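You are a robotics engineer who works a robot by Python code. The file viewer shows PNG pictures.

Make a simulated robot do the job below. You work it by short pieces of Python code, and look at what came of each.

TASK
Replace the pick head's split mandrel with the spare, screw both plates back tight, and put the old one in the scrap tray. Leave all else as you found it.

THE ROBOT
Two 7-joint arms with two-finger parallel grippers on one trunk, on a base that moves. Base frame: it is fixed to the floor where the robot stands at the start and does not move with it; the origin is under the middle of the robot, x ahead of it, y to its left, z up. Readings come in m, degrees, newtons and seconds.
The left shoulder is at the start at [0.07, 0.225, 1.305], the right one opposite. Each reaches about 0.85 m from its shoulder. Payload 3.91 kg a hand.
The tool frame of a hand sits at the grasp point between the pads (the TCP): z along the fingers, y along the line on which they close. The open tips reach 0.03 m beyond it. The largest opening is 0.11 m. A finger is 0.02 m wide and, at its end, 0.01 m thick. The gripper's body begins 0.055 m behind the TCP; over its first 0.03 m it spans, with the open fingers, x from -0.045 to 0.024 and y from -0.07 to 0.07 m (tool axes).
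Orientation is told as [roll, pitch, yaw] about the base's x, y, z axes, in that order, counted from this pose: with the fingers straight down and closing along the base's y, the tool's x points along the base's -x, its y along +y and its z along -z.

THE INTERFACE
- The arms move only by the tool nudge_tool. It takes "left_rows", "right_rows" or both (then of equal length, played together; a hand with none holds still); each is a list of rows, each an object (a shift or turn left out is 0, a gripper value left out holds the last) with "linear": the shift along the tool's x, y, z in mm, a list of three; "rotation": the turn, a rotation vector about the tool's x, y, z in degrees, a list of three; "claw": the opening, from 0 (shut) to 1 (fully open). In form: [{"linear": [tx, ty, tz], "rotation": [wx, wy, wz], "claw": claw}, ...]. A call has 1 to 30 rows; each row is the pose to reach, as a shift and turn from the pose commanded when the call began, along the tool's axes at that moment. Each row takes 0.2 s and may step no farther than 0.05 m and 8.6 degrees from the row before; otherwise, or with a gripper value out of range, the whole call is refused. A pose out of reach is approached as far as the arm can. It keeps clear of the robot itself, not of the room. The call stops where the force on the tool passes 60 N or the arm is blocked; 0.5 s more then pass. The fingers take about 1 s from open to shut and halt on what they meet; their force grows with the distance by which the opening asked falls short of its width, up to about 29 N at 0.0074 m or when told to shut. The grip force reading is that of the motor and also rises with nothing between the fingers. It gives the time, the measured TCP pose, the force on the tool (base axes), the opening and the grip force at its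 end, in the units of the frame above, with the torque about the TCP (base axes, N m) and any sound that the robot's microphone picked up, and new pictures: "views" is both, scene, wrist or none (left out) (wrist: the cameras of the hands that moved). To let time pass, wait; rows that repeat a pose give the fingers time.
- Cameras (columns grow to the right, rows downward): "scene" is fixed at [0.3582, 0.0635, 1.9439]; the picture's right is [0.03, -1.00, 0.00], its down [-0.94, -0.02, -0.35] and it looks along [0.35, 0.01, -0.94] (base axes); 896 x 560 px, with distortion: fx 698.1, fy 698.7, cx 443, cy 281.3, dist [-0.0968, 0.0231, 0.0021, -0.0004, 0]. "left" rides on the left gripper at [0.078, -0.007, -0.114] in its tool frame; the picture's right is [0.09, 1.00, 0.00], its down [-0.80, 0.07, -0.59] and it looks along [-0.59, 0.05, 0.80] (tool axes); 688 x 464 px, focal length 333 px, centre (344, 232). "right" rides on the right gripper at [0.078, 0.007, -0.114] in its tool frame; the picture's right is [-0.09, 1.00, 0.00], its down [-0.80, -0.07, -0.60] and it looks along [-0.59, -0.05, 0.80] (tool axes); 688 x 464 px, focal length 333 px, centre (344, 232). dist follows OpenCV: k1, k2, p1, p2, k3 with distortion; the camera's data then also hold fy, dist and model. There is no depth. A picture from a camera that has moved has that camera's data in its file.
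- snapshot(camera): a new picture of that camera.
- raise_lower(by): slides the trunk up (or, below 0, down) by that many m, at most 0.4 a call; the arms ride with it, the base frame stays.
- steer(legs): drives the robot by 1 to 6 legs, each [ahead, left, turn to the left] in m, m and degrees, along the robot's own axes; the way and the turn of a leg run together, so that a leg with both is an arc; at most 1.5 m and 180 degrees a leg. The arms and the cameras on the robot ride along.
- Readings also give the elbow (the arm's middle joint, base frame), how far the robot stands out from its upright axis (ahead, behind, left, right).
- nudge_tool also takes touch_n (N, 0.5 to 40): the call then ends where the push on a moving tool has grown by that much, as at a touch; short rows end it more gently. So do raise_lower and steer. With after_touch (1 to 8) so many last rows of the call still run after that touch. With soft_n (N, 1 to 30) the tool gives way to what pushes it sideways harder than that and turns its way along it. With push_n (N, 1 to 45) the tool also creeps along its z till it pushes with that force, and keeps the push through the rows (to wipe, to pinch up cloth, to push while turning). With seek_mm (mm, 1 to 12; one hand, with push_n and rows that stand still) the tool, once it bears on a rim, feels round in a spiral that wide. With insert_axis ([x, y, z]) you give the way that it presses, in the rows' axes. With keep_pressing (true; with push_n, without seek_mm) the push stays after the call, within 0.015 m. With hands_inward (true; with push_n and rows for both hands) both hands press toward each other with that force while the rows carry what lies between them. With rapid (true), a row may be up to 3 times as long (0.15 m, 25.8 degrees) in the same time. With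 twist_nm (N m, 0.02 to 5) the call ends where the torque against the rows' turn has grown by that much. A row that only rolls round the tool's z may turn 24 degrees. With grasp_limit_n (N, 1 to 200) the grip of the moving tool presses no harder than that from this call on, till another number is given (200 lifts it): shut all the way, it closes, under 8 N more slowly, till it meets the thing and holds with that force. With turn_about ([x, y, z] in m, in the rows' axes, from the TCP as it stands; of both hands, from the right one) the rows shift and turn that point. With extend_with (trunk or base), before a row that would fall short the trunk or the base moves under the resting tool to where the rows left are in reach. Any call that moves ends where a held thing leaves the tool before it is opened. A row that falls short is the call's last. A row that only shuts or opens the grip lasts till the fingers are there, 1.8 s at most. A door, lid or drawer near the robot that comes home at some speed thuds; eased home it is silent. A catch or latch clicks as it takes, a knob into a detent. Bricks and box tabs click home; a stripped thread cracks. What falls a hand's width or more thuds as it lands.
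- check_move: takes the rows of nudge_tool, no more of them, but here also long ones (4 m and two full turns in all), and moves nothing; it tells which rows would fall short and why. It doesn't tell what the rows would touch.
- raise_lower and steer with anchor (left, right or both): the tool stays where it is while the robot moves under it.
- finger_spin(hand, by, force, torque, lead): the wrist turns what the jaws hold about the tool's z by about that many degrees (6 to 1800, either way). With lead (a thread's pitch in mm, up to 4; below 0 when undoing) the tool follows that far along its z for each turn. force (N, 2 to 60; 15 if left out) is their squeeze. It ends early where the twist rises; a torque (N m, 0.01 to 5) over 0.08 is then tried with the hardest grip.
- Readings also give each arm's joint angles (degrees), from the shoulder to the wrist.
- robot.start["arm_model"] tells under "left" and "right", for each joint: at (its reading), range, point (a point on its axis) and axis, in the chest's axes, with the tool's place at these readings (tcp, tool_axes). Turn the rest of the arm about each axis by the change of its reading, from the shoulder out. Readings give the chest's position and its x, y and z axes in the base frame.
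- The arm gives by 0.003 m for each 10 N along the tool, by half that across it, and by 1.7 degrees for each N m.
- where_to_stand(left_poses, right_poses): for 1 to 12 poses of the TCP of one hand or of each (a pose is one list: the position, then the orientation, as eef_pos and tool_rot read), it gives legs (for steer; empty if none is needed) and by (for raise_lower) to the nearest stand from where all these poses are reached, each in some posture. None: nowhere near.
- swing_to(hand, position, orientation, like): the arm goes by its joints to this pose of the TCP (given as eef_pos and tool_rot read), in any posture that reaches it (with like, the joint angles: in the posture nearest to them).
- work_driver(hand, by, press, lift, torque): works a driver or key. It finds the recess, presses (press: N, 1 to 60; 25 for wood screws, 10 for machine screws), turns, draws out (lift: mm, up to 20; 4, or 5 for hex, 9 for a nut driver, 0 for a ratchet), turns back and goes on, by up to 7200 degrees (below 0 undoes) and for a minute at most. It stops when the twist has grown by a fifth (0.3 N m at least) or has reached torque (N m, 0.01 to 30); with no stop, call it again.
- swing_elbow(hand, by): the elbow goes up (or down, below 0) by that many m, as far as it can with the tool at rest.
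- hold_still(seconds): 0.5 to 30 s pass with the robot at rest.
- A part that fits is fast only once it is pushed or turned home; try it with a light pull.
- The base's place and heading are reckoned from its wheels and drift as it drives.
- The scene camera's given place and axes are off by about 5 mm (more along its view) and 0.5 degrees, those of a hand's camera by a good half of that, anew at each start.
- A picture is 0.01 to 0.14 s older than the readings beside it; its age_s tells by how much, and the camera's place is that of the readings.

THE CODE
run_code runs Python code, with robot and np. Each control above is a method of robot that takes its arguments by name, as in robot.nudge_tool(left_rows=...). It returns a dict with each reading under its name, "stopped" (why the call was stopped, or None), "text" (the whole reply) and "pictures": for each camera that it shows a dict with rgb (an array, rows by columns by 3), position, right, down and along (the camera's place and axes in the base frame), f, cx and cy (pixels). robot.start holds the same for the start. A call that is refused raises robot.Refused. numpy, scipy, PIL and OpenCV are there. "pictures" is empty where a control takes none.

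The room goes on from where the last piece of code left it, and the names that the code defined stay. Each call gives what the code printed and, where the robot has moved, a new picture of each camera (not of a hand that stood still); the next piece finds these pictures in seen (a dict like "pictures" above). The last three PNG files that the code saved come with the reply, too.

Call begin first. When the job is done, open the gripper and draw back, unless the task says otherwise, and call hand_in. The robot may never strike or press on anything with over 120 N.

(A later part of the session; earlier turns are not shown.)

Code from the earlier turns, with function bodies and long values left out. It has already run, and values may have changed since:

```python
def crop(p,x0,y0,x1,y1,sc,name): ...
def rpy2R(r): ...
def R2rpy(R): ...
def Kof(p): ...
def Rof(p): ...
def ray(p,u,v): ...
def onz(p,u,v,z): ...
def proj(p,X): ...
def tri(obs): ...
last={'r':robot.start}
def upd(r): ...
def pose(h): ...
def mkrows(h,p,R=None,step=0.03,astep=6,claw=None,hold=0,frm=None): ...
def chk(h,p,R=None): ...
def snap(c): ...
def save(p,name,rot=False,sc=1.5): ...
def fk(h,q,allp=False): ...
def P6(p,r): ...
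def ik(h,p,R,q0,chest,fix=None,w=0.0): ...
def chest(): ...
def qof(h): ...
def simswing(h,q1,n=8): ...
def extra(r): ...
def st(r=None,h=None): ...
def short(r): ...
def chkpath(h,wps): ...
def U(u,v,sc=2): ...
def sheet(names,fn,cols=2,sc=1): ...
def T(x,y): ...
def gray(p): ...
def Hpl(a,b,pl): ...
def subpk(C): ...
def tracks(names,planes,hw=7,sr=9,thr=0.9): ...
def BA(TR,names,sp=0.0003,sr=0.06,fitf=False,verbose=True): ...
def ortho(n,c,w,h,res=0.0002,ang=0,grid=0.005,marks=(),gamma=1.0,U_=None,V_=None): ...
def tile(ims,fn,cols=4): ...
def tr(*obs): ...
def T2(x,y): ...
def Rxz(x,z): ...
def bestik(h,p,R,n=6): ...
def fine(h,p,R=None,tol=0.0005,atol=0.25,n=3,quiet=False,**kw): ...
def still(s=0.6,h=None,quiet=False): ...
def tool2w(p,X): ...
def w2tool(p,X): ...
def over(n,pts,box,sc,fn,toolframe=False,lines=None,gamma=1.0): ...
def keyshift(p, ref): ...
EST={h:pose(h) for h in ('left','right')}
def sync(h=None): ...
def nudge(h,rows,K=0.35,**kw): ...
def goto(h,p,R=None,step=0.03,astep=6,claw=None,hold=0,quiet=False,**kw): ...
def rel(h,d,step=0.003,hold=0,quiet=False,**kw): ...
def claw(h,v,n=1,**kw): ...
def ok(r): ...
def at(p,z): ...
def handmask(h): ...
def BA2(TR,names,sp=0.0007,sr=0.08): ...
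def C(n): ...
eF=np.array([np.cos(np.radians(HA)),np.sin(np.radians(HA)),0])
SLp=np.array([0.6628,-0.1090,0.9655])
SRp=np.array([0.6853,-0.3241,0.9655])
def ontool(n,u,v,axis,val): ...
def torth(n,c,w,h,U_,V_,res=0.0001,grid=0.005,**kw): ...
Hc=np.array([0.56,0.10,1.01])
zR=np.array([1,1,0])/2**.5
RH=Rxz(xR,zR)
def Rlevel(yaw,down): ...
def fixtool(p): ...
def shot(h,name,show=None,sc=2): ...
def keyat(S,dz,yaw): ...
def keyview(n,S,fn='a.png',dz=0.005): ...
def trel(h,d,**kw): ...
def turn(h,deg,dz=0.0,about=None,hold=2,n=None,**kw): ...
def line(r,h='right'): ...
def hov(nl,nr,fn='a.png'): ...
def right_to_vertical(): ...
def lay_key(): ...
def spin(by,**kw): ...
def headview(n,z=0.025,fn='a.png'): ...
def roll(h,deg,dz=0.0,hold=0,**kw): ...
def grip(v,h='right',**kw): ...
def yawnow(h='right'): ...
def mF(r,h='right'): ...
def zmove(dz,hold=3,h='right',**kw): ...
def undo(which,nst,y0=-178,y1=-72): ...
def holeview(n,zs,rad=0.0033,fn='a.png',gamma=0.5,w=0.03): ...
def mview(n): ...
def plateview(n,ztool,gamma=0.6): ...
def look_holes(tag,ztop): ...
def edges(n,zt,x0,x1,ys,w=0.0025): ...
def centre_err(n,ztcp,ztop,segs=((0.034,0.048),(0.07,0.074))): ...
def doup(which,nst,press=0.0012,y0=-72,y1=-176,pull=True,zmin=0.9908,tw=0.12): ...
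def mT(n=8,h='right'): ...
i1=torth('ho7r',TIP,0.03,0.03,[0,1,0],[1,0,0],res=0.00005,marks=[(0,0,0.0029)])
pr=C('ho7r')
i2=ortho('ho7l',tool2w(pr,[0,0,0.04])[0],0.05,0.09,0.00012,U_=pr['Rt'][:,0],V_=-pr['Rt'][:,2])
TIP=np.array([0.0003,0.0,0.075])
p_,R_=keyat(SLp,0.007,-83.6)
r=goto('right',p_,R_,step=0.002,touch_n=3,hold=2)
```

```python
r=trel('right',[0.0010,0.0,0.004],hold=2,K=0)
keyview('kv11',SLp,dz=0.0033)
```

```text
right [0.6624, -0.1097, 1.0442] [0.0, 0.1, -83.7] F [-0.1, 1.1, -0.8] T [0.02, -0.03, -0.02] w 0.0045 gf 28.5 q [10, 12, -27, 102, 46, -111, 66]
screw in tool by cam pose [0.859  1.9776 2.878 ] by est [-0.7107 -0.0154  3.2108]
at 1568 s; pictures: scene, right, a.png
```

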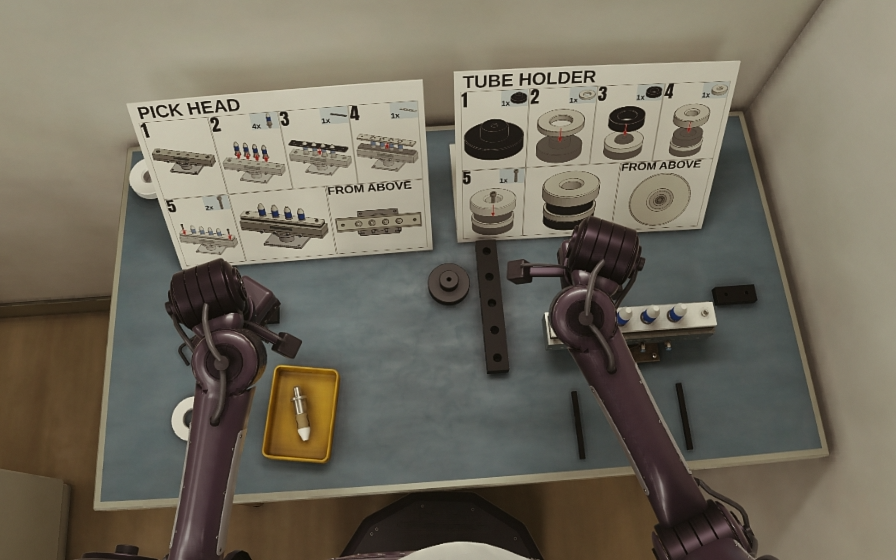

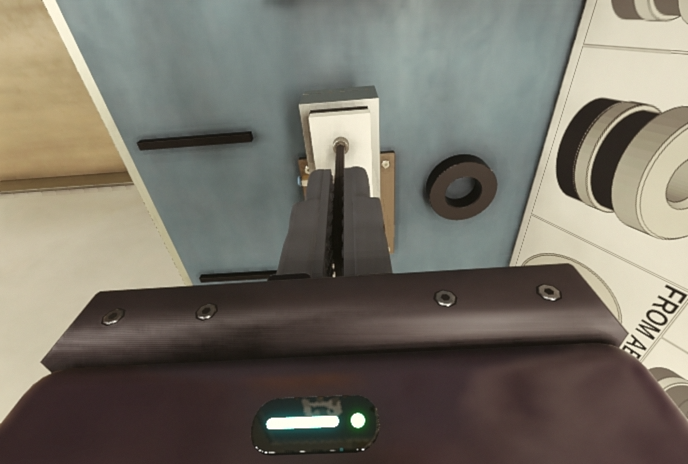

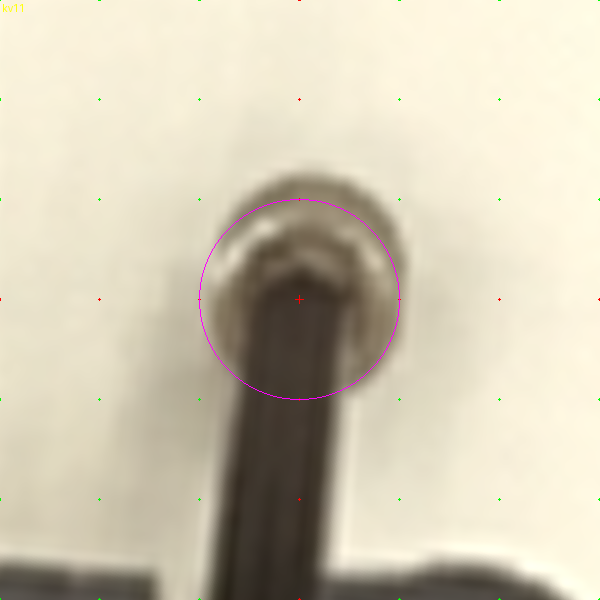

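```python
r=trel('right',[0.0,0.0002,0.0],hold=0,K=0)
r=rel('right',[0,0,-0.009],step=0.0005,touch_n=4,K=0)
keyview('kv12',SLp,dz=-0.003); print(mT())
```

```text
right [0.6624, -0.1096, 1.0443] [0.0, 0.1, -83.7] F [-0.2, -0.3, -0.5] T [-0.01, 0.01, 0.01] w 0.0045 gf 29.0 q [10, 12, -27, 102, 46, -111, 66]
right [0.663, -0.1088, 1.0417] [0.0, 0.1, -83.7] F [-0.5, -0.6, -0.1] T [-0.01, -0.02, 0.0] w 0.0045 gf 29.7 q [10, 11, -27, 101, 46, -111, 66]
  >> stopped in row 10 (right hand): the force on the tool changed by as much as was asked; the commanded pose now lies on the row's line, as far along as the tool got
screw in tool by cam pose [-0.1201  0.5051  1.3803] by est [-0.6098 -0.2207  1.1996]
(array([-0.009,  0.011, -0.006]), array([ 0.01, -0.02,  0.01]))
at 1574 s; pictures: scene, a.png
```

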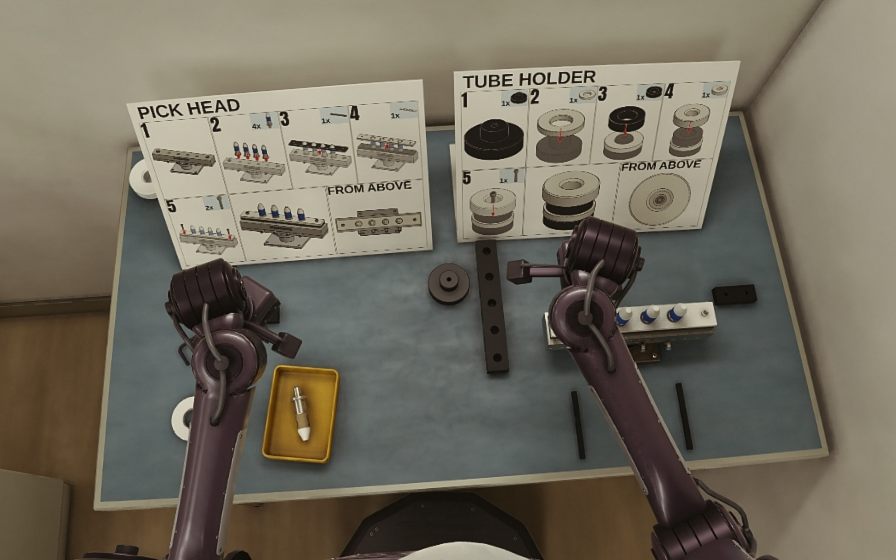

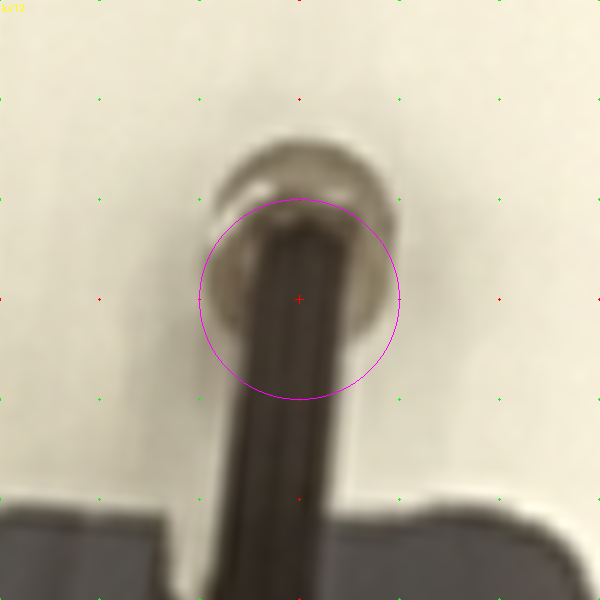

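```python
r=trel('right',[-0.0004,-0.0002,0.0],hold=2,K=0)
keyview('kv13',SLp,dz=0.001,fn='b.png')
r=rel('right',[0,0,-0.007],step=0.0005,touch_n=4,K=0)
keyview('kv14',SLp,dz=EST['right'][0][2]-1.0405); print(mT())
```

```text
right [0.6629, -0.1086, 1.0398] [-0.1, 0.2, -83.7] F [-0.9, 0.2, 0.0] T [0.03, 0.04, 0.02] w 0.0045 gf 28.7 q [10, 11, -27, 101, 46, -111, 66]
screw in tool by cam pose [-0.4937 -0.4794  0.7817] by est [-0.2098 -0.0207  1.1996]
right [0.6621, -0.1091, 1.039] [0.2, 0.1, -83.7] F [0.6, 0.5, -0.2] T [0.09, -0.02, -0.01] w 0.0045 gf 28.9 q [9, 11, -27, 101, 46, -110, 66]
  >> stopped in row 9 (right hand): the force on the tool changed by as much as was asked; the commanded pose now lies on the row's line, as far along as the tool got
screw in tool by cam pose [-0.8964 -0.4861 -1.6082] by est [-0.4057  0.4502 -1.4981]
(array([0.105, 0.014, 0.001]), array([-0.36,  0.91, -0.79]))
at 1581 s; pictures: scene, b.png, a.png
```

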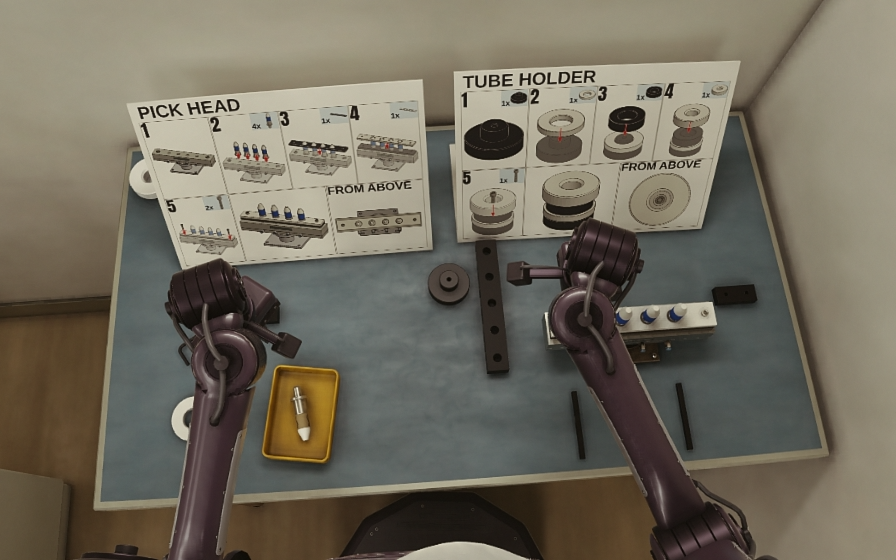

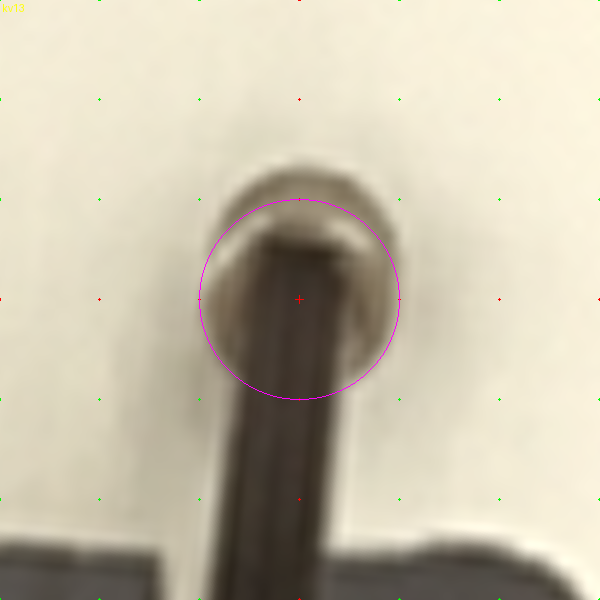

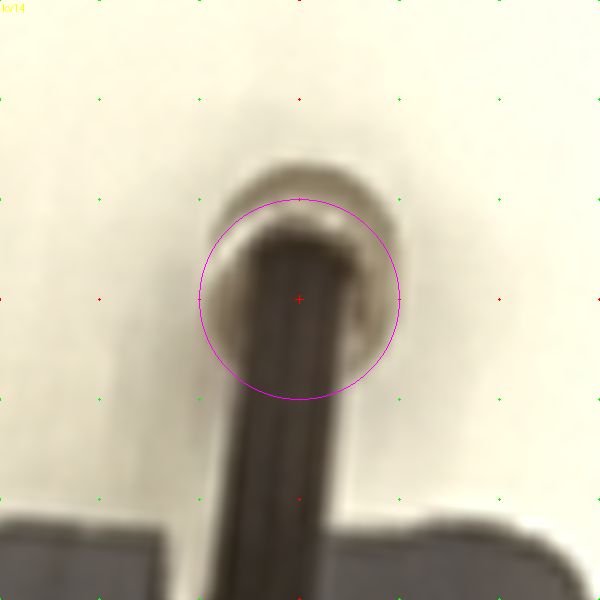

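```python
for k in range(3):
    r=zmove(-0.001); print(mF(r), r['right_eef_pos'], EST['right'][0])
    if mF(r)[2]>3: break
def tighten(n,deg=5,lim=0.3,ymin=-172):
    for k in range(n):
        if yawnow()-deg<ymin: print('end of stroke'); return False
        r=turn('right',-deg,about=TIP,hold=2,K=0)
        T,F=mT(4); rr=last['r']
        print('cmd',round(yawnow(),1),'rot',rr['right_tool_rot'],'z',rr['right_eef_pos'][2],'T',T,'F',F,'w',rr['right_grip_width'],r['stopped'] or ''); extra(r)
        if T[2]>lim or r['stopped']: return True
    return False
tighten(8,5,0.2)
```

```text
[-0.19  1.76  1.06] [0.6621, -0.1091, 1.039] [ 0.6621 -0.1091  1.038 ]
[-1.11  1.3   3.65] [0.6621, -0.1091, 1.039] [ 0.6621 -0.1091  1.037 ]
cmd -88.7 rot [0.1, -0.3, -88.2] z 1.0388 T [-0.058  0.068  0.068] F [-0.78 -0.48  7.1 ] w 0.0045 
cmd -93.7 rot [0.3, -0.3, -93.3] z 1.0387 T [-0.01   0.128  0.088] F [-1.15 -1.    6.35] w 0.0045 
cmd -98.7 rot [0.1, 0.1, -98.1] z 1.0388 T [0.078 0.105 0.048] F [-1.15  1.05  6.18] w 0.0045 
cmd -103.7 rot [0.2, 0.3, -103.2] z 1.0388 T [0.085 0.16  0.082] F [-1.55  1.23  3.22] w 0.0045 
cmd -108.7 rot [0.1, 0.1, -108.3] z 1.0388 T [0.062 0.135 0.12 ] F [-1.42  1.12  3.88] w 0.0045 
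cmd -113.7 rot [-0.1, -0.1, -113.2] z 1.0388 T [0.118 0.11  0.1  ] F [-2.08  0.82  4.4 ] w 0.0045 
cmd -118.7 rot [-0.1, 0.1, -118.0] z 1.0388 T [0.085 0.07  0.082] F [-0.95  0.92  4.12] w 0.0045 
cmd -123.7 rot [0.1, 0.0, -123.3] z 1.0387 T [0.138 0.105 0.1  ] F [-1.18  1.65  3.65] w 0.0045
at 1598 s; pictures: scene, right
```

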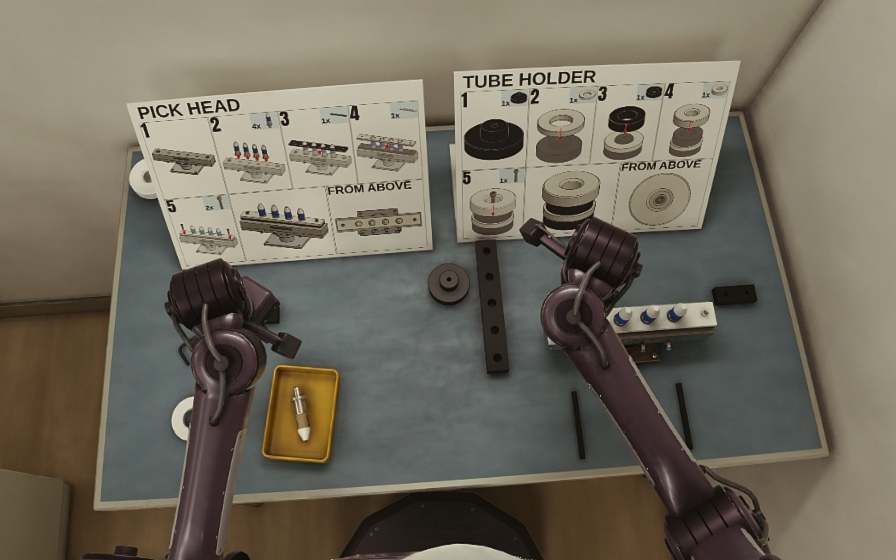

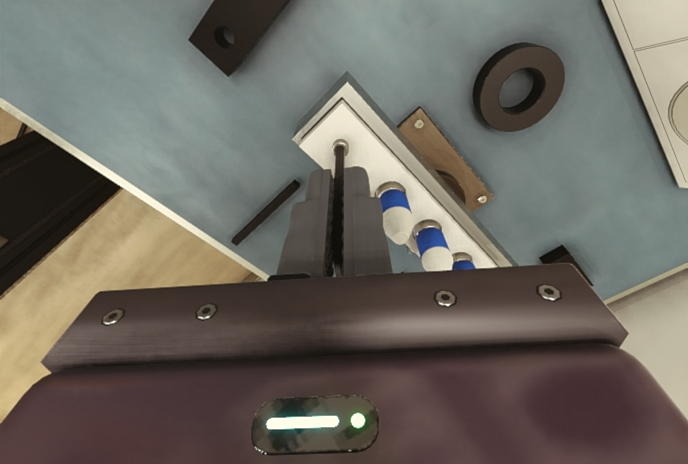

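```python
tighten(9,5,0.35)
keyview('kv15',SLp,dz=-0.002)
```

```text
cmd -128.7 rot [0.2, 0.0, -128.3] z 1.0387 T [0.102 0.085 0.122] F [-0.88  0.58  4.55] w 0.0045 
cmd -133.7 rot [0.0, 0.2, -133.1] z 1.0387 T [0.098 0.108 0.15 ] F [-1.12  1.2   3.9 ] w 0.0045 
cmd -138.7 rot [0.0, 0.2, -138.3] z 1.0387 T [0.058 0.17  0.148] F [-1.2   0.42  6.75] w 0.0046 
cmd -143.7 rot [0.0, 0.2, -143.2] z 1.0387 T [0.095 0.195 0.17 ] F [-2.05  0.95  7.2 ] w 0.0046 
cmd -148.7 rot [0.1, 0.1, -148.3] z 1.0387 T [0.102 0.125 0.175] F [-0.57  0.9   4.15] w 0.0046 
cmd -153.7 rot [-0.1, 0.3, -153.4] z 1.0387 T [0.08  0.158 0.175] F [-0.95  1.08  4.7 ] w 0.0046 
cmd -158.7 rot [-0.1, 0.1, -157.8] z 1.0387 T [0.108 0.078 0.218] F [-0.02  0.88  4.12] w 0.0046 
cmd -163.7 rot [0.2, -0.1, -163.0] z 1.0387 T [0.062 0.192 0.225] F [-1.85 -0.35  4.9 ] w 0.0046 
cmd -168.7 rot [-0.4, 0.1, -168.1] z 1.0387 T [0.118 0.09  0.217] F [-1.05  0.5   6.45] w 0.0047 
screw in tool by cam pose [-0.6213  0.3003 -1.751 ] by est [ 0.4204  0.4405 -3.498 ]
at 1616 s; pictures: scene, right, a.png
```

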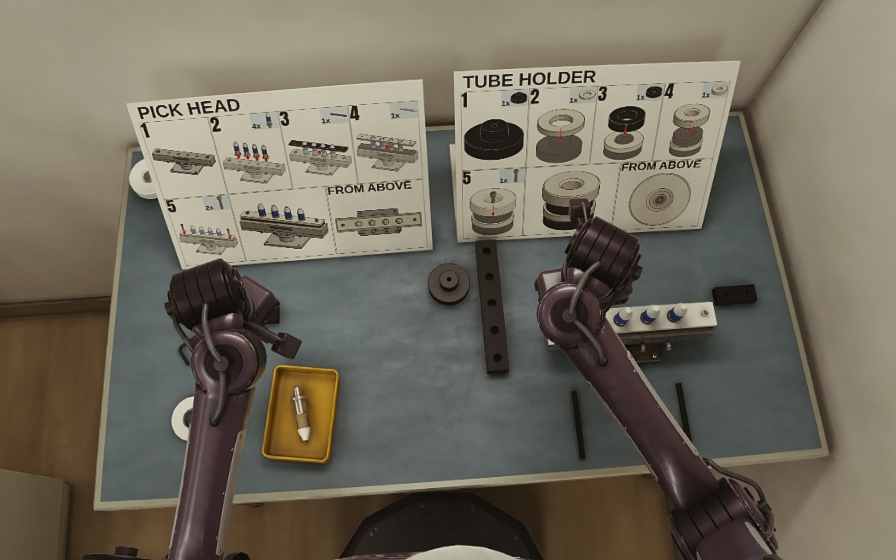

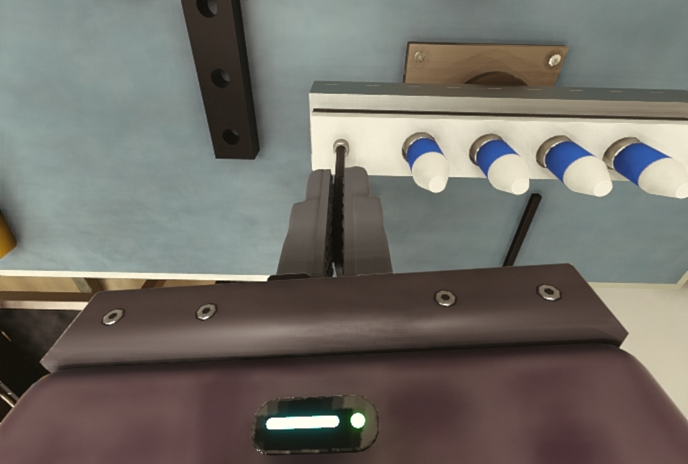

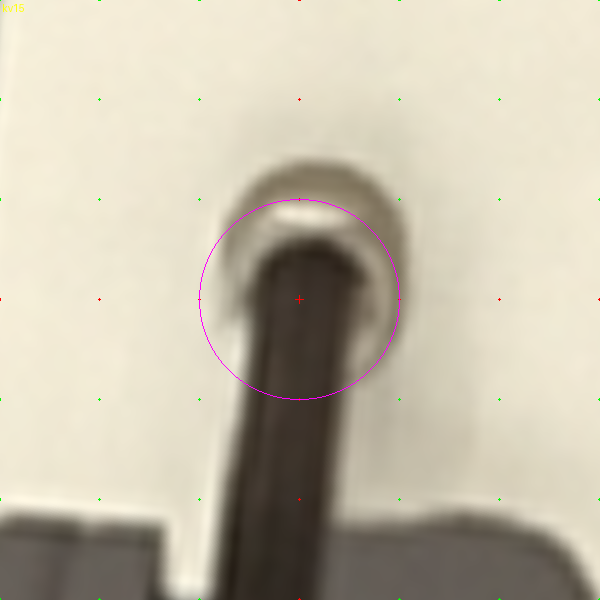

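```python
r=turn('right',4.5,about=TIP,hold=2,K=0); print(mT(4))
P0=EST['right'][0].copy()
r=rel('right',[0,0,0.0075],step=0.0015,K=0)
r=turn('right',60,about=TIP,hold=2,K=0); line(r)
keyview('kv16',SLp,dz=0.004)
```

```text
(array([0.07 , 0.085, 0.035]), array([-1.  ,  0.32,  3.82]))
right [0.6634, -0.1073, 1.0452] [0.1, 0.3, -164.0] F [0.4, -0.8, -0.6] T [0.01, 0.04, 0.0] w 0.0045 gf 28.9 q [14, 16, -34, 100, 59, -114, 139]
yaw [0.3, 0.1, -103.9] z 1.0429 F [0.4, 0.0, -0.5] T [0.0, -0.04, 0.0] w 0.0045 
screw in tool by cam pose [-0.8603 -0.2871  3.1027] by est [-0.2381  0.5491  4.0019]
at 1622 s; pictures: scene, right, a.png
```

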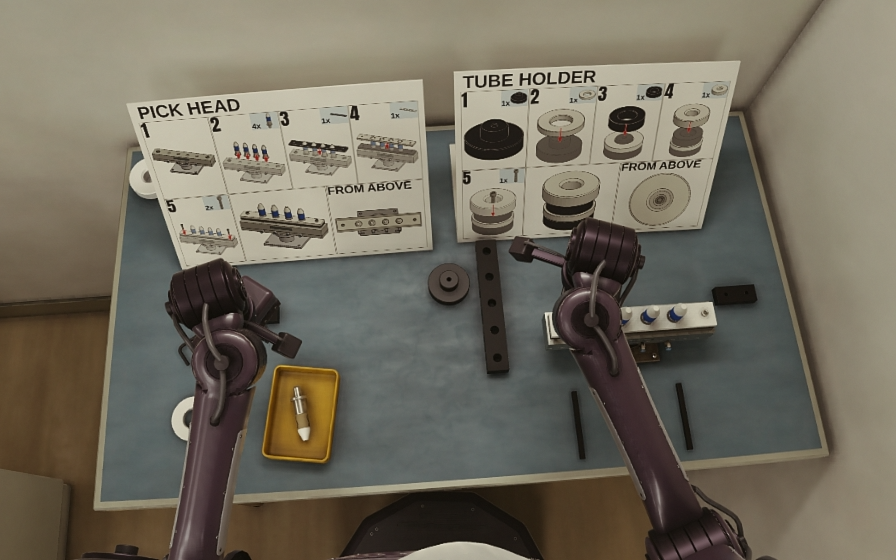

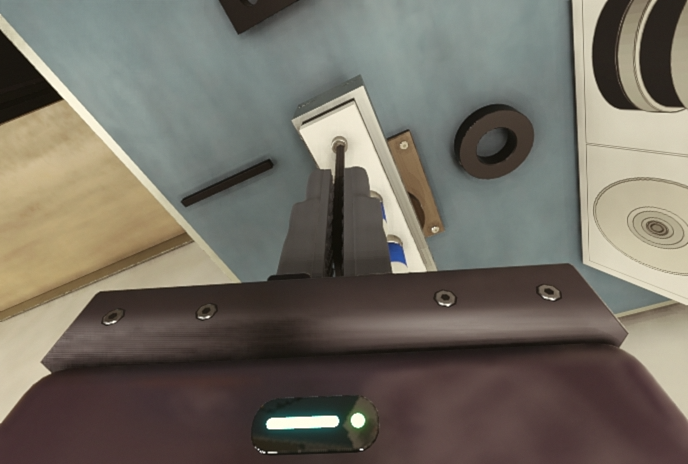

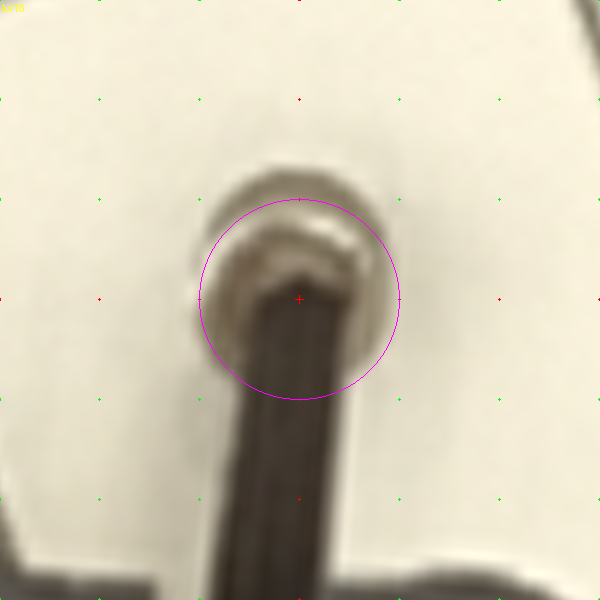

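```python
r=trel('right',[0.0,-0.0005,0.0],hold=2,K=0)
r=rel('right',[0,0,-0.009],step=0.0005,touch_n=4,K=0)
for k in range(3):
    r=zmove(-0.001); print(mF(r), r['right_eef_pos'], EST['right'][0])
    if mF(r)[2]>3: break
keyview('kv17',SLp,dz=-0.002)
```

```text
right [0.6633, -0.1092, 1.0436] [0.3, 0.1, -104.0] F [0.0, -0.1, 1.1] T [-0.01, 0.0, -0.02] w 0.0045 gf 28.9 q [8, 10, -25, 103, 39, -110, 90]
right [0.6626, -0.1086, 1.042] [0.2, 0.1, -104.0] F [-0.3, -0.2, -0.8] T [0.01, -0.03, 0.0] w 0.0045 gf 29.5 q [8, 10, -25, 102, 39, -109, 90]
  >> stopped in row 11 (right hand): the force on the tool changed by as much as was asked; the commanded pose now lies on the row's line, as far along as the tool got
[-0.34  0.51  1.08] [0.6626, -0.1088, 1.0419] [ 0.6626 -0.1086  1.041 ]
[-0.95 -0.43  3.7 ] [0.6626, -0.1086, 1.0418] [ 0.6626 -0.1086  1.04  ]
screw in tool by cam pose [0.1673 1.2071 1.6569] by est [-0.7698  0.0308 -0.5001]
at 1628 s; pictures: scene, a.png
```

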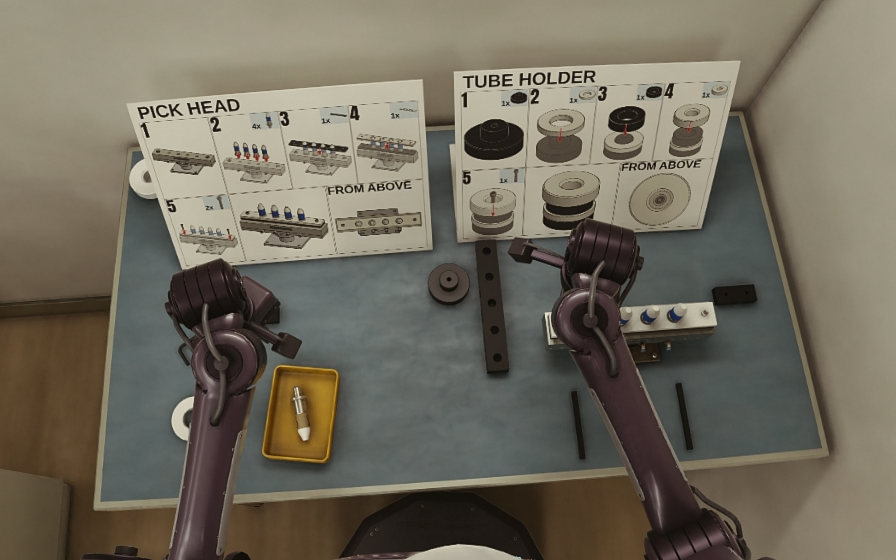

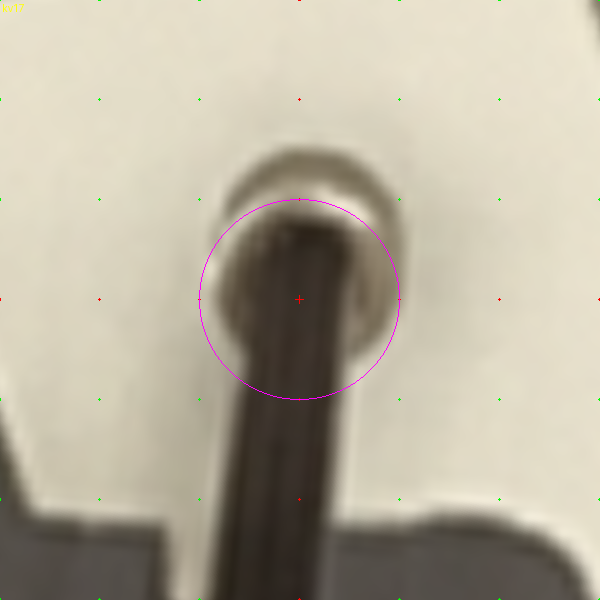

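```python
def wiggle(zin=1.0402):
    for dx,dy,dr in [(0,0,-3),(0,0,3),(0,0,3),(0,0,-3),(-0.4,0,0),(0,0.4,-3),(0.4,0,3),(0.4,0,3),(0,-0.4,-3),(0,-0.4,-3),(-0.4,0,3),(-0.4,0,0),(0,0.4,0),(0.4,0,0)]:
        row={'linear':[dx,dy,0],'rotation':[0,0,-dr]}
        r=nudge('right',[dict(row) for _ in range(4)],K=0,turn_about=[float(x) for x in TIP])
        F=mF(r); print(dx,dy,dr,F,r['right_eef_pos'][2],r['right_tool_rot'][2])
        if F[2]<1.0:
            r=zmove(-0.001); F=mF(r); print('  ',F,r['right_eef_pos'][2])
            if F[2]<1.0: return True
    return False
print(wiggle())
for k in range(3):
    r=zmove(-0.001); print(mF(r), r['right_eef_pos'], EST['right'][0])
    if mF(r)[2]>3: break
keyview('kv18',SLp,dz=-0.002)
```

```text
0 0 -3 [-0.71  1.09  3.78] 1.0419 -106.9
0 0 3 [-0.83  1.33  3.91] 1.0419 -104.4
0 0 3 [-0.7   0.98  0.  ] 1.0398 -101.0
   [0.13 0.08 0.01] 1.0383
True
[0.52 0.45 3.9 ] [0.6621, -0.1077, 1.0383] [ 0.6626 -0.1086  1.038 ]
screw in tool by cam pose [-1.4466 -0.1313 -1.3234] by est [-0.7672 -0.0024 -2.5001]
at 1633 s; pictures: scene, right, a.png
```

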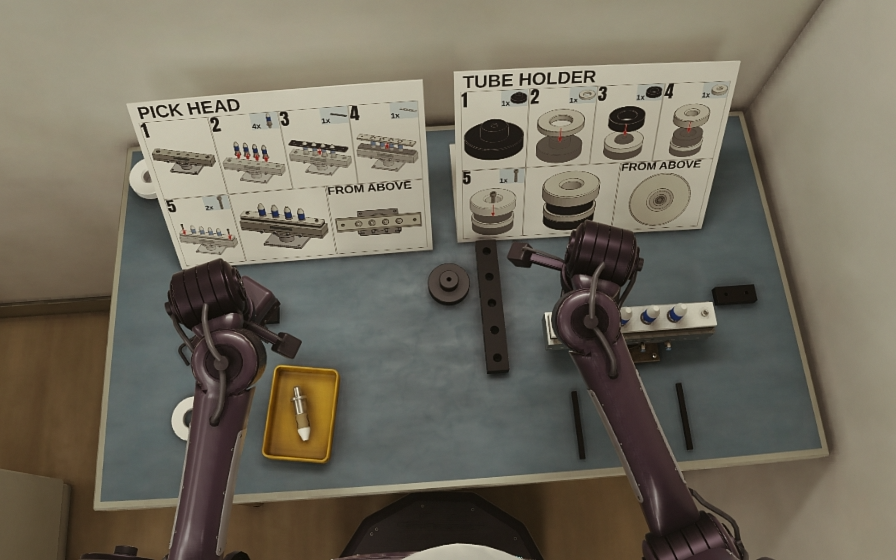

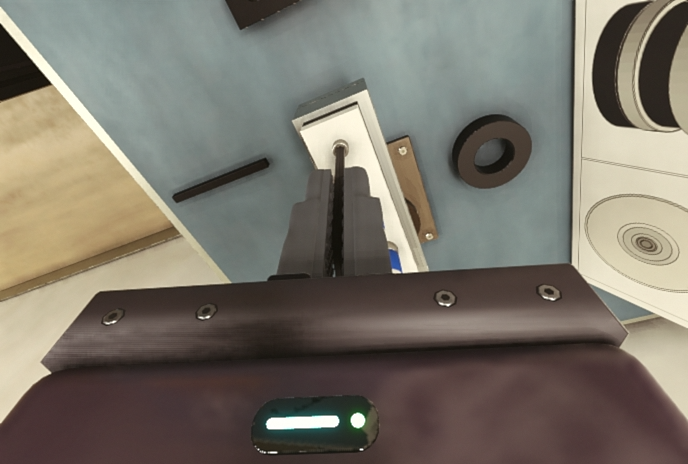

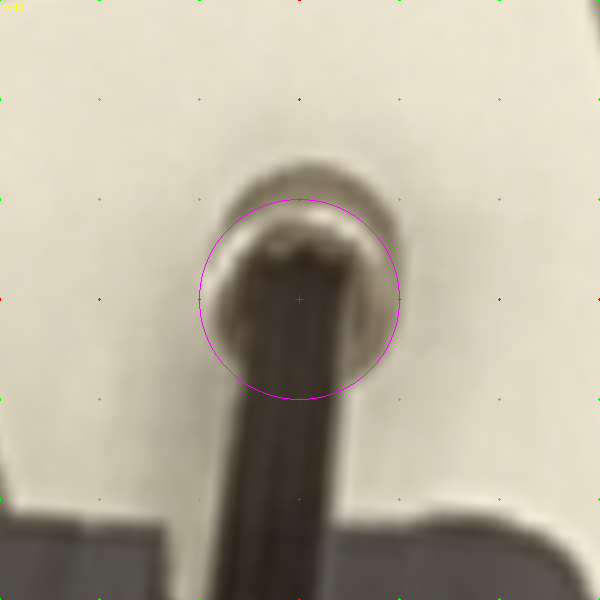

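```python
tighten(14,5,0.34)
```

```text
cmd -106.0 rot [0.2, 0.0, -105.6] z 1.0383 T [0.042 0.052 0.145] F [-0.18  0.02  3.82] w 0.0045 
cmd -111.0 rot [0.0, -0.1, -110.5] z 1.0383 T [0.035 0.113 0.23 ] F [0.57 0.7  4.6 ] w 0.0048 
cmd -116.0 rot [0.0, 0.3, -115.4] z 1.0386 T [0.09  0.122 0.235] F [0.22 1.15 1.72] w 0.0049 
cmd -121.0 rot [-0.1, 0.1, -120.4] z 1.0386 T [0.058 0.148 0.258] F [-0.12  0.75  3.9 ] w 0.0049 
cmd -126.0 rot [-0.1, 0.1, -125.5] z 1.0385 T [0.09  0.152 0.24 ] F [-0.43  1.3   1.65] w 0.0049 
cmd -131.0 rot [0.0, 0.1, -130.4] z 1.0385 T [0.103 0.155 0.268] F [0.3  1.08 2.05] w 0.005 
cmd -136.0 rot [-0.2, 0.0, -135.5] z 1.0385 T [0.122 0.175 0.245] F [-0.45  0.88  1.23] w 0.0051 
cmd -141.0 rot [-0.1, 0.1, -140.2] z 1.0385 T [0.135 0.2   0.293] F [0.12 1.5  1.72] w 0.0052 
cmd -146.0 rot [-0.4, 0.1, -145.4] z 1.0385 T [0.18  0.268 0.295] F [-0.88  0.75  1.68] w 0.0057 
cmd -151.0 rot [0.1, -0.1, -150.5] z 1.039 T [0.165 0.255 0.325] F [ 0.38 -0.18  2.12] w 0.0066 
cmd -156.0 rot [-0.2, 0.2, -155.4] z 1.039 T [0.212 0.19  0.308] F [0.43 1.2  1.5 ] w 0.0076 
cmd -161.0 rot [-0.2, 0.1, -160.6] z 1.039 T [0.232 0.188 0.298] F [-0.08  0.88  3.62] w 0.0086 
cmd -166.0 rot [-0.5, 0.0, -165.4] z 1.0387 T [0.285 0.135 0.28 ] F [1.02 1.62 1.85] w 0.0087 
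cmd -171.0 rot [-0.3, 0.1, -170.2] z 1.0392 T [0.245 0.165 0.295] F [1.28 0.78 1.5 ] w 0.0093
at 1661 s; pictures: scene, right
```

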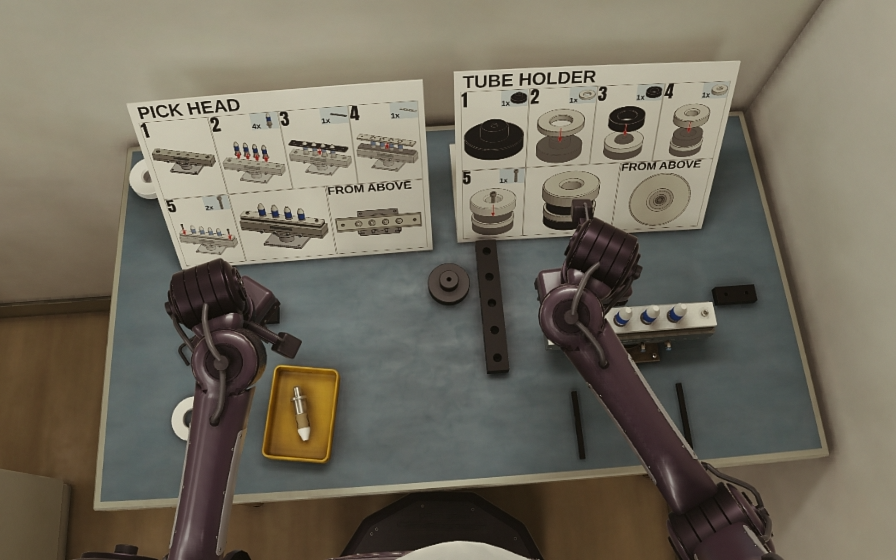

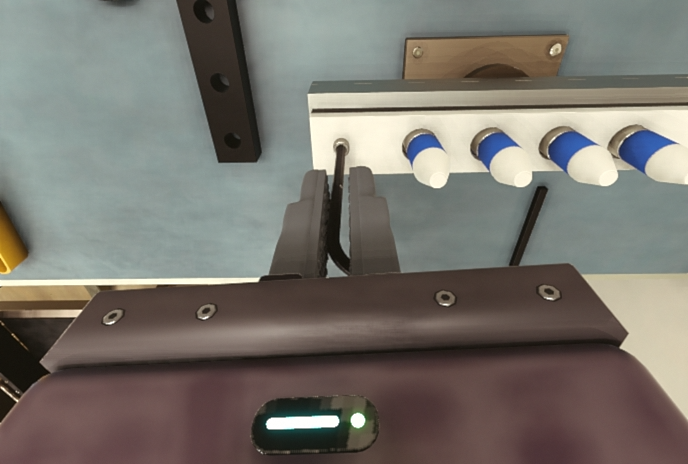

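```python
for k in range(14):
    r=turn('right',3,about=TIP,hold=2,K=0); T,F=mT(3); rr=last['r']
    print('cmd',round(yawnow(),1),'rot',rr['right_tool_rot'],'z',rr['right_eef_pos'][2],'T',T,'F',F,'w',rr['right_grip_width'])
    if T[2]<0.04 and rr['right_grip_width']<0.0048: break
    if T[2]<-0.05: break
keyview('kv19',SLp,dz=-0.002)
```

```text
cmd -168.0 rot [-0.5, 0.0, -167.5] z 1.0386 T [0.267 0.167 0.203] F [-0.43  3.17  1.9 ] w 0.0076
cmd -165.0 rot [-0.1, -0.2, -164.6] z 1.0386 T [0.243 0.123 0.177] F [0.43 3.23 1.77] w 0.0071
cmd -162.0 rot [0.0, -0.1, -161.8] z 1.0387 T [0.22  0.157 0.15 ] F [0.03 4.07 1.37] w 0.0069
cmd -159.0 rot [-0.3, 0.0, -158.7] z 1.0387 T [0.233 0.073 0.12 ] F [-0.3  4.   1.3] w 0.0064
cmd -156.0 rot [-0.3, 0.3, -155.8] z 1.0388 T [0.157 0.12  0.137] F [-0.73  2.17  4.33] w 0.006
cmd -153.0 rot [-0.2, 0.0, -153.0] z 1.0387 T [0.177 0.073 0.093] F [0.07 3.03 3.8 ] w 0.0056
cmd -150.0 rot [0.1, 0.3, -149.7] z 1.0392 T [0.13  0.067 0.093] F [-0.83  2.07  4.1 ] w 0.0053
cmd -147.0 rot [0.1, 0.1, -147.0] z 1.0392 T [0.113 0.063 0.063] F [-0.7   2.37  3.43] w 0.0051
cmd -144.0 rot [0.2, 0.5, -143.9] z 1.0392 T [0.077 0.053 0.057] F [0.37 1.03 3.57] w 0.005
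cmd -141.0 rot [0.2, 0.5, -141.2] z 1.0381 T [ 0.083 -0.03   0.043] F [0.17 2.03 4.07] w 0.0045
cmd -138.0 rot [0.2, 0.0, -138.0] z 1.0381 T [0.037 0.01  0.05 ] F [-0.17  1.17  1.7 ] w 0.0045
cmd -135.0 rot [0.1, 0.2, -134.9] z 1.0402 T [0.1   0.017 0.   ] F [-0.33  0.93  1.4 ] w 0.0045
screw in tool by cam pose [-0.1964  0.0468 -2.5479] by est [-0.6374  0.427  -2.5001]
at 1680 s; pictures: scene, right, a.png
```

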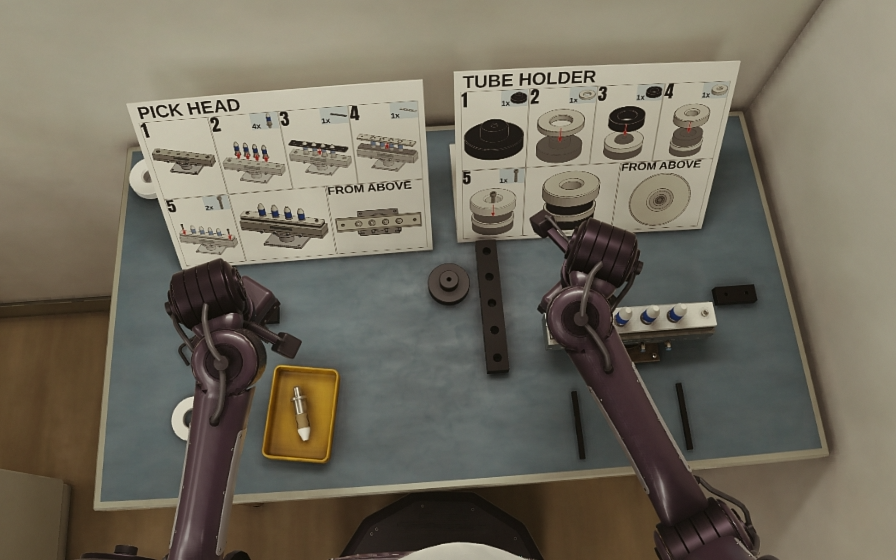

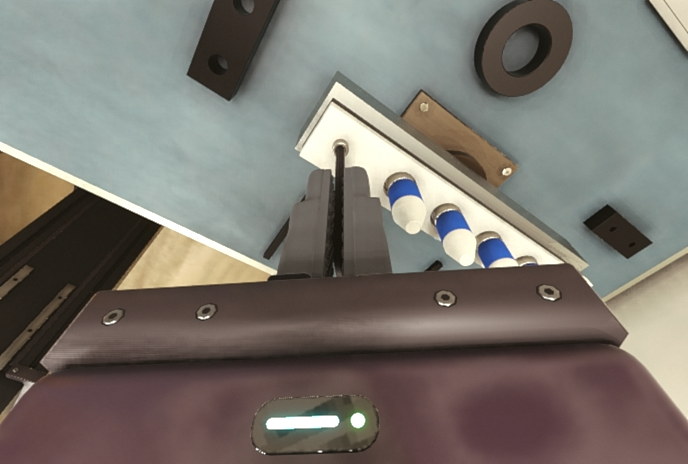

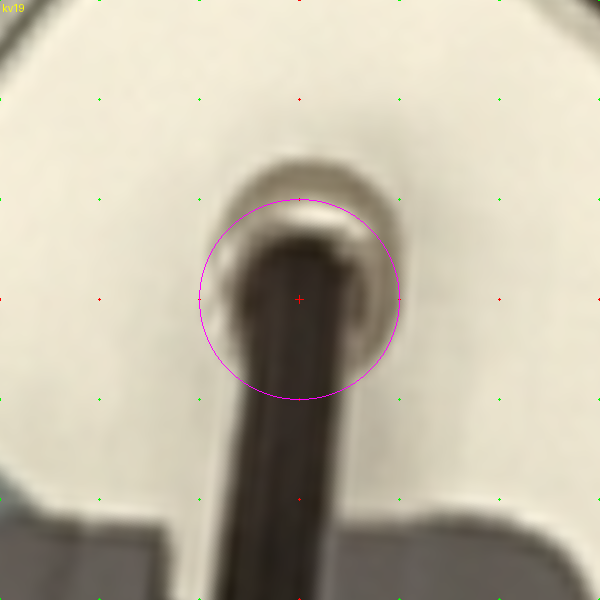

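```python
r=rel('right',[0,0,0.008],step=0.0015,K=0)
p_,R_=keyat(SLp,0.013,-104.5)
r=goto('right',p_,R_,step=0.004,quiet=True)
r=goto('right',p_-0.055*eF,R_,step=0.012,quiet=True)
p_,R_=keyat(SRp,0.013,-104.5)
r=goto('right',p_-0.055*eF,R_,step=0.02,quiet=True)
r=goto('right',p_,R_,step=0.01,touch_n=4,quiet=True)
p_,R_=keyat(SRp,0.006,-104.5)
r=goto('right',p_,R_,step=0.002,touch_n=3,hold=2)
keyview('kv20',SRp,dz=0.005,fn='b.png')
torth('kv20',TIP,0.03,0.03,[0,1,0],[1,0,0],res=0.00005,marks=[(0,0,0.0029)]).save('a.png')
```

```text
right [0.661, -0.109, 1.0445] [0.2, 0.1, -134.9] F [0.0, 0.4, -0.5] T [0.02, 0.04, -0.02] w 0.0045 gf 29.3 q [11, 13, -29, 102, 49, -112, 116]
right [0.6835, -0.3234, 1.0469] [0.1, 0.0, -104.7] F [-0.1, -0.2, 0.0] T [-0.01, 0.02, 0.01] w 0.0045 gf 29.5 q [10, 12, 7, 93, 37, -108, 60]
screw in tool by cam pose [0.3612 1.1575 6.3866] by est [-0.1836  0.6216  6.1404]
at 1692 s; pictures: scene, right, b.png, a.png
```

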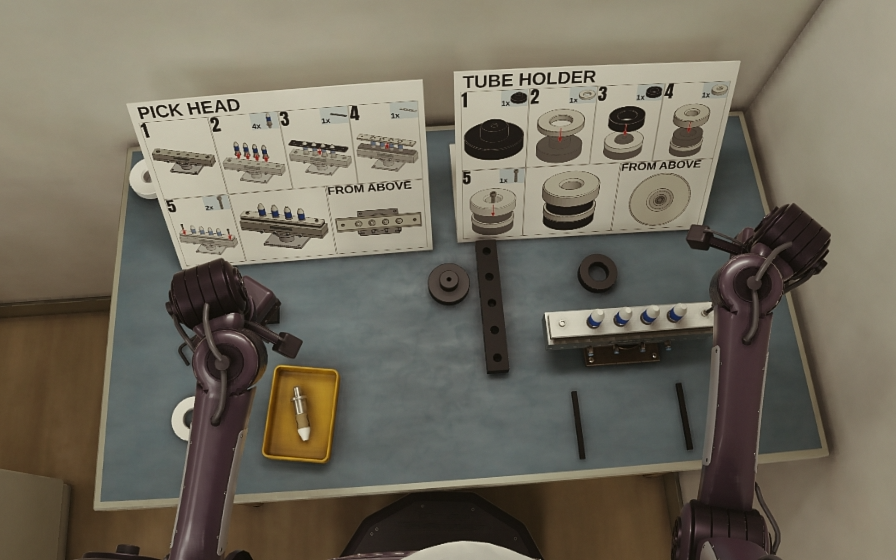

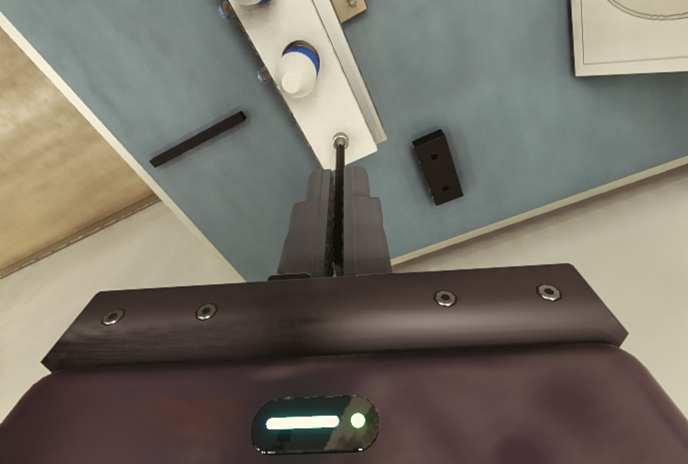

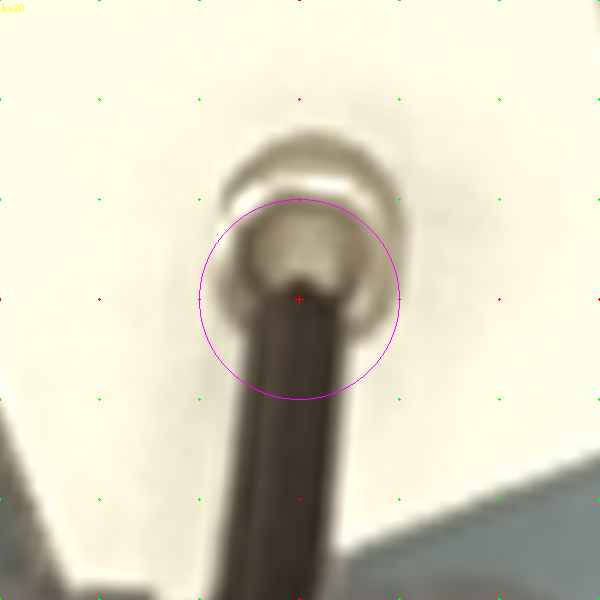

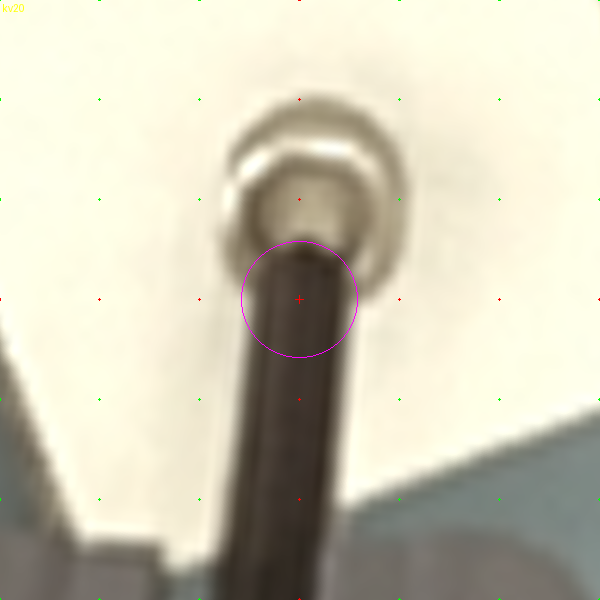

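```python
r=trel('right',[0.0011,0.0,0.0035],hold=2,K=0)
keyview('kv21',SRp,dz=0.002)
```

```text
right [0.6849, -0.3232, 1.041] [0.1, 0.0, -104.7] F [1.2, -0.3, -0.1] T [-0.02, 0.04, 0.01] w 0.0045 gf 29.1 q [10, 12, 7, 93, 37, -108, 60]
screw in tool by cam pose [ 1.0234 -0.178   2.4485] by est [-1.2836  0.6216  2.6404]
at 1694 s; pictures: scene, right, a.png
```

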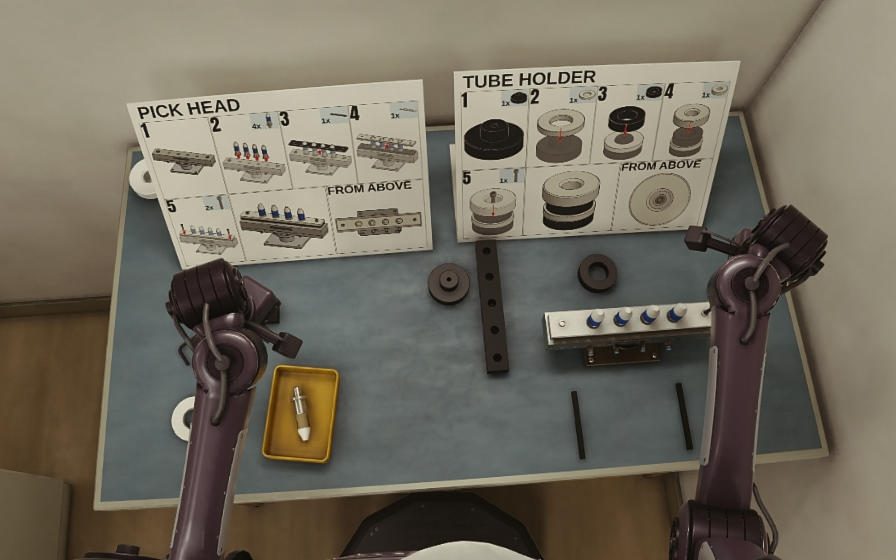

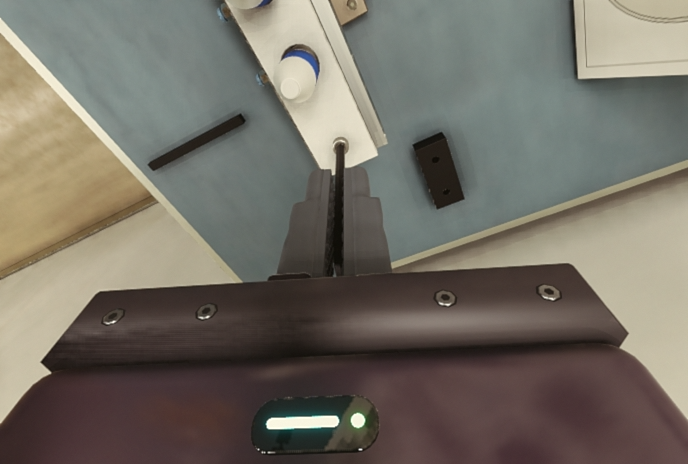

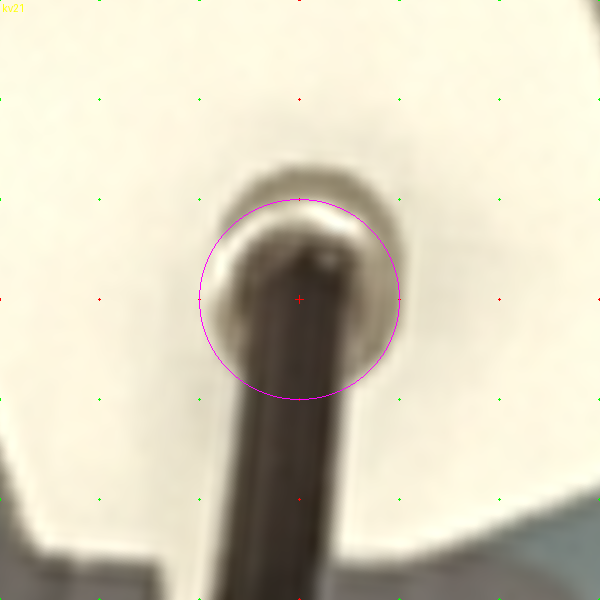

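```python
def engage(S,n):
    r=rel('right',[0,0,-0.008],step=0.0005,touch_n=4,K=0)
    for k in range(3):
        r=zmove(-0.001); print(mF(r), r['right_eef_pos'], EST['right'][0])
        if mF(r)[2]>3: break
    if r['right_eef_pos'][2]>1.0398:
        print(wiggle())
        for k in range(3):
            r=zmove(-0.001); print(mF(r), r['right_eef_pos'], EST['right'][0])
            if mF(r)[2]>3: break
    keyview(n,S,dz=-0.002)
engage(SRp,'kv22')
```

```text
right [0.6859, -0.324, 1.0384] [0.1, -0.1, -104.7] F [0.2, -1.7, 0.4] T [-0.13, 0.03, -0.03] w 0.0045 gf 28.8 q [10, 12, 7, 92, 37, -107, 60]
  >> stopped in row 14 (right hand): the force on the tool changed by as much as was asked; the commanded pose now lies on the row's line, as far along as the tool got
[ 0.06 -1.43  2.41] [0.6859, -0.3239, 1.0384] [ 0.6859 -0.324   1.0374]
[-0.58 -2.06  4.32] [0.686, -0.3242, 1.0384] [ 0.6859 -0.324   1.0364]
screw in tool by cam pose [ 0.078 -0.007 -1.118] by est [-0.4252 -0.6787 -4.1008]
at 1699 s; pictures: scene, right, a.png
```

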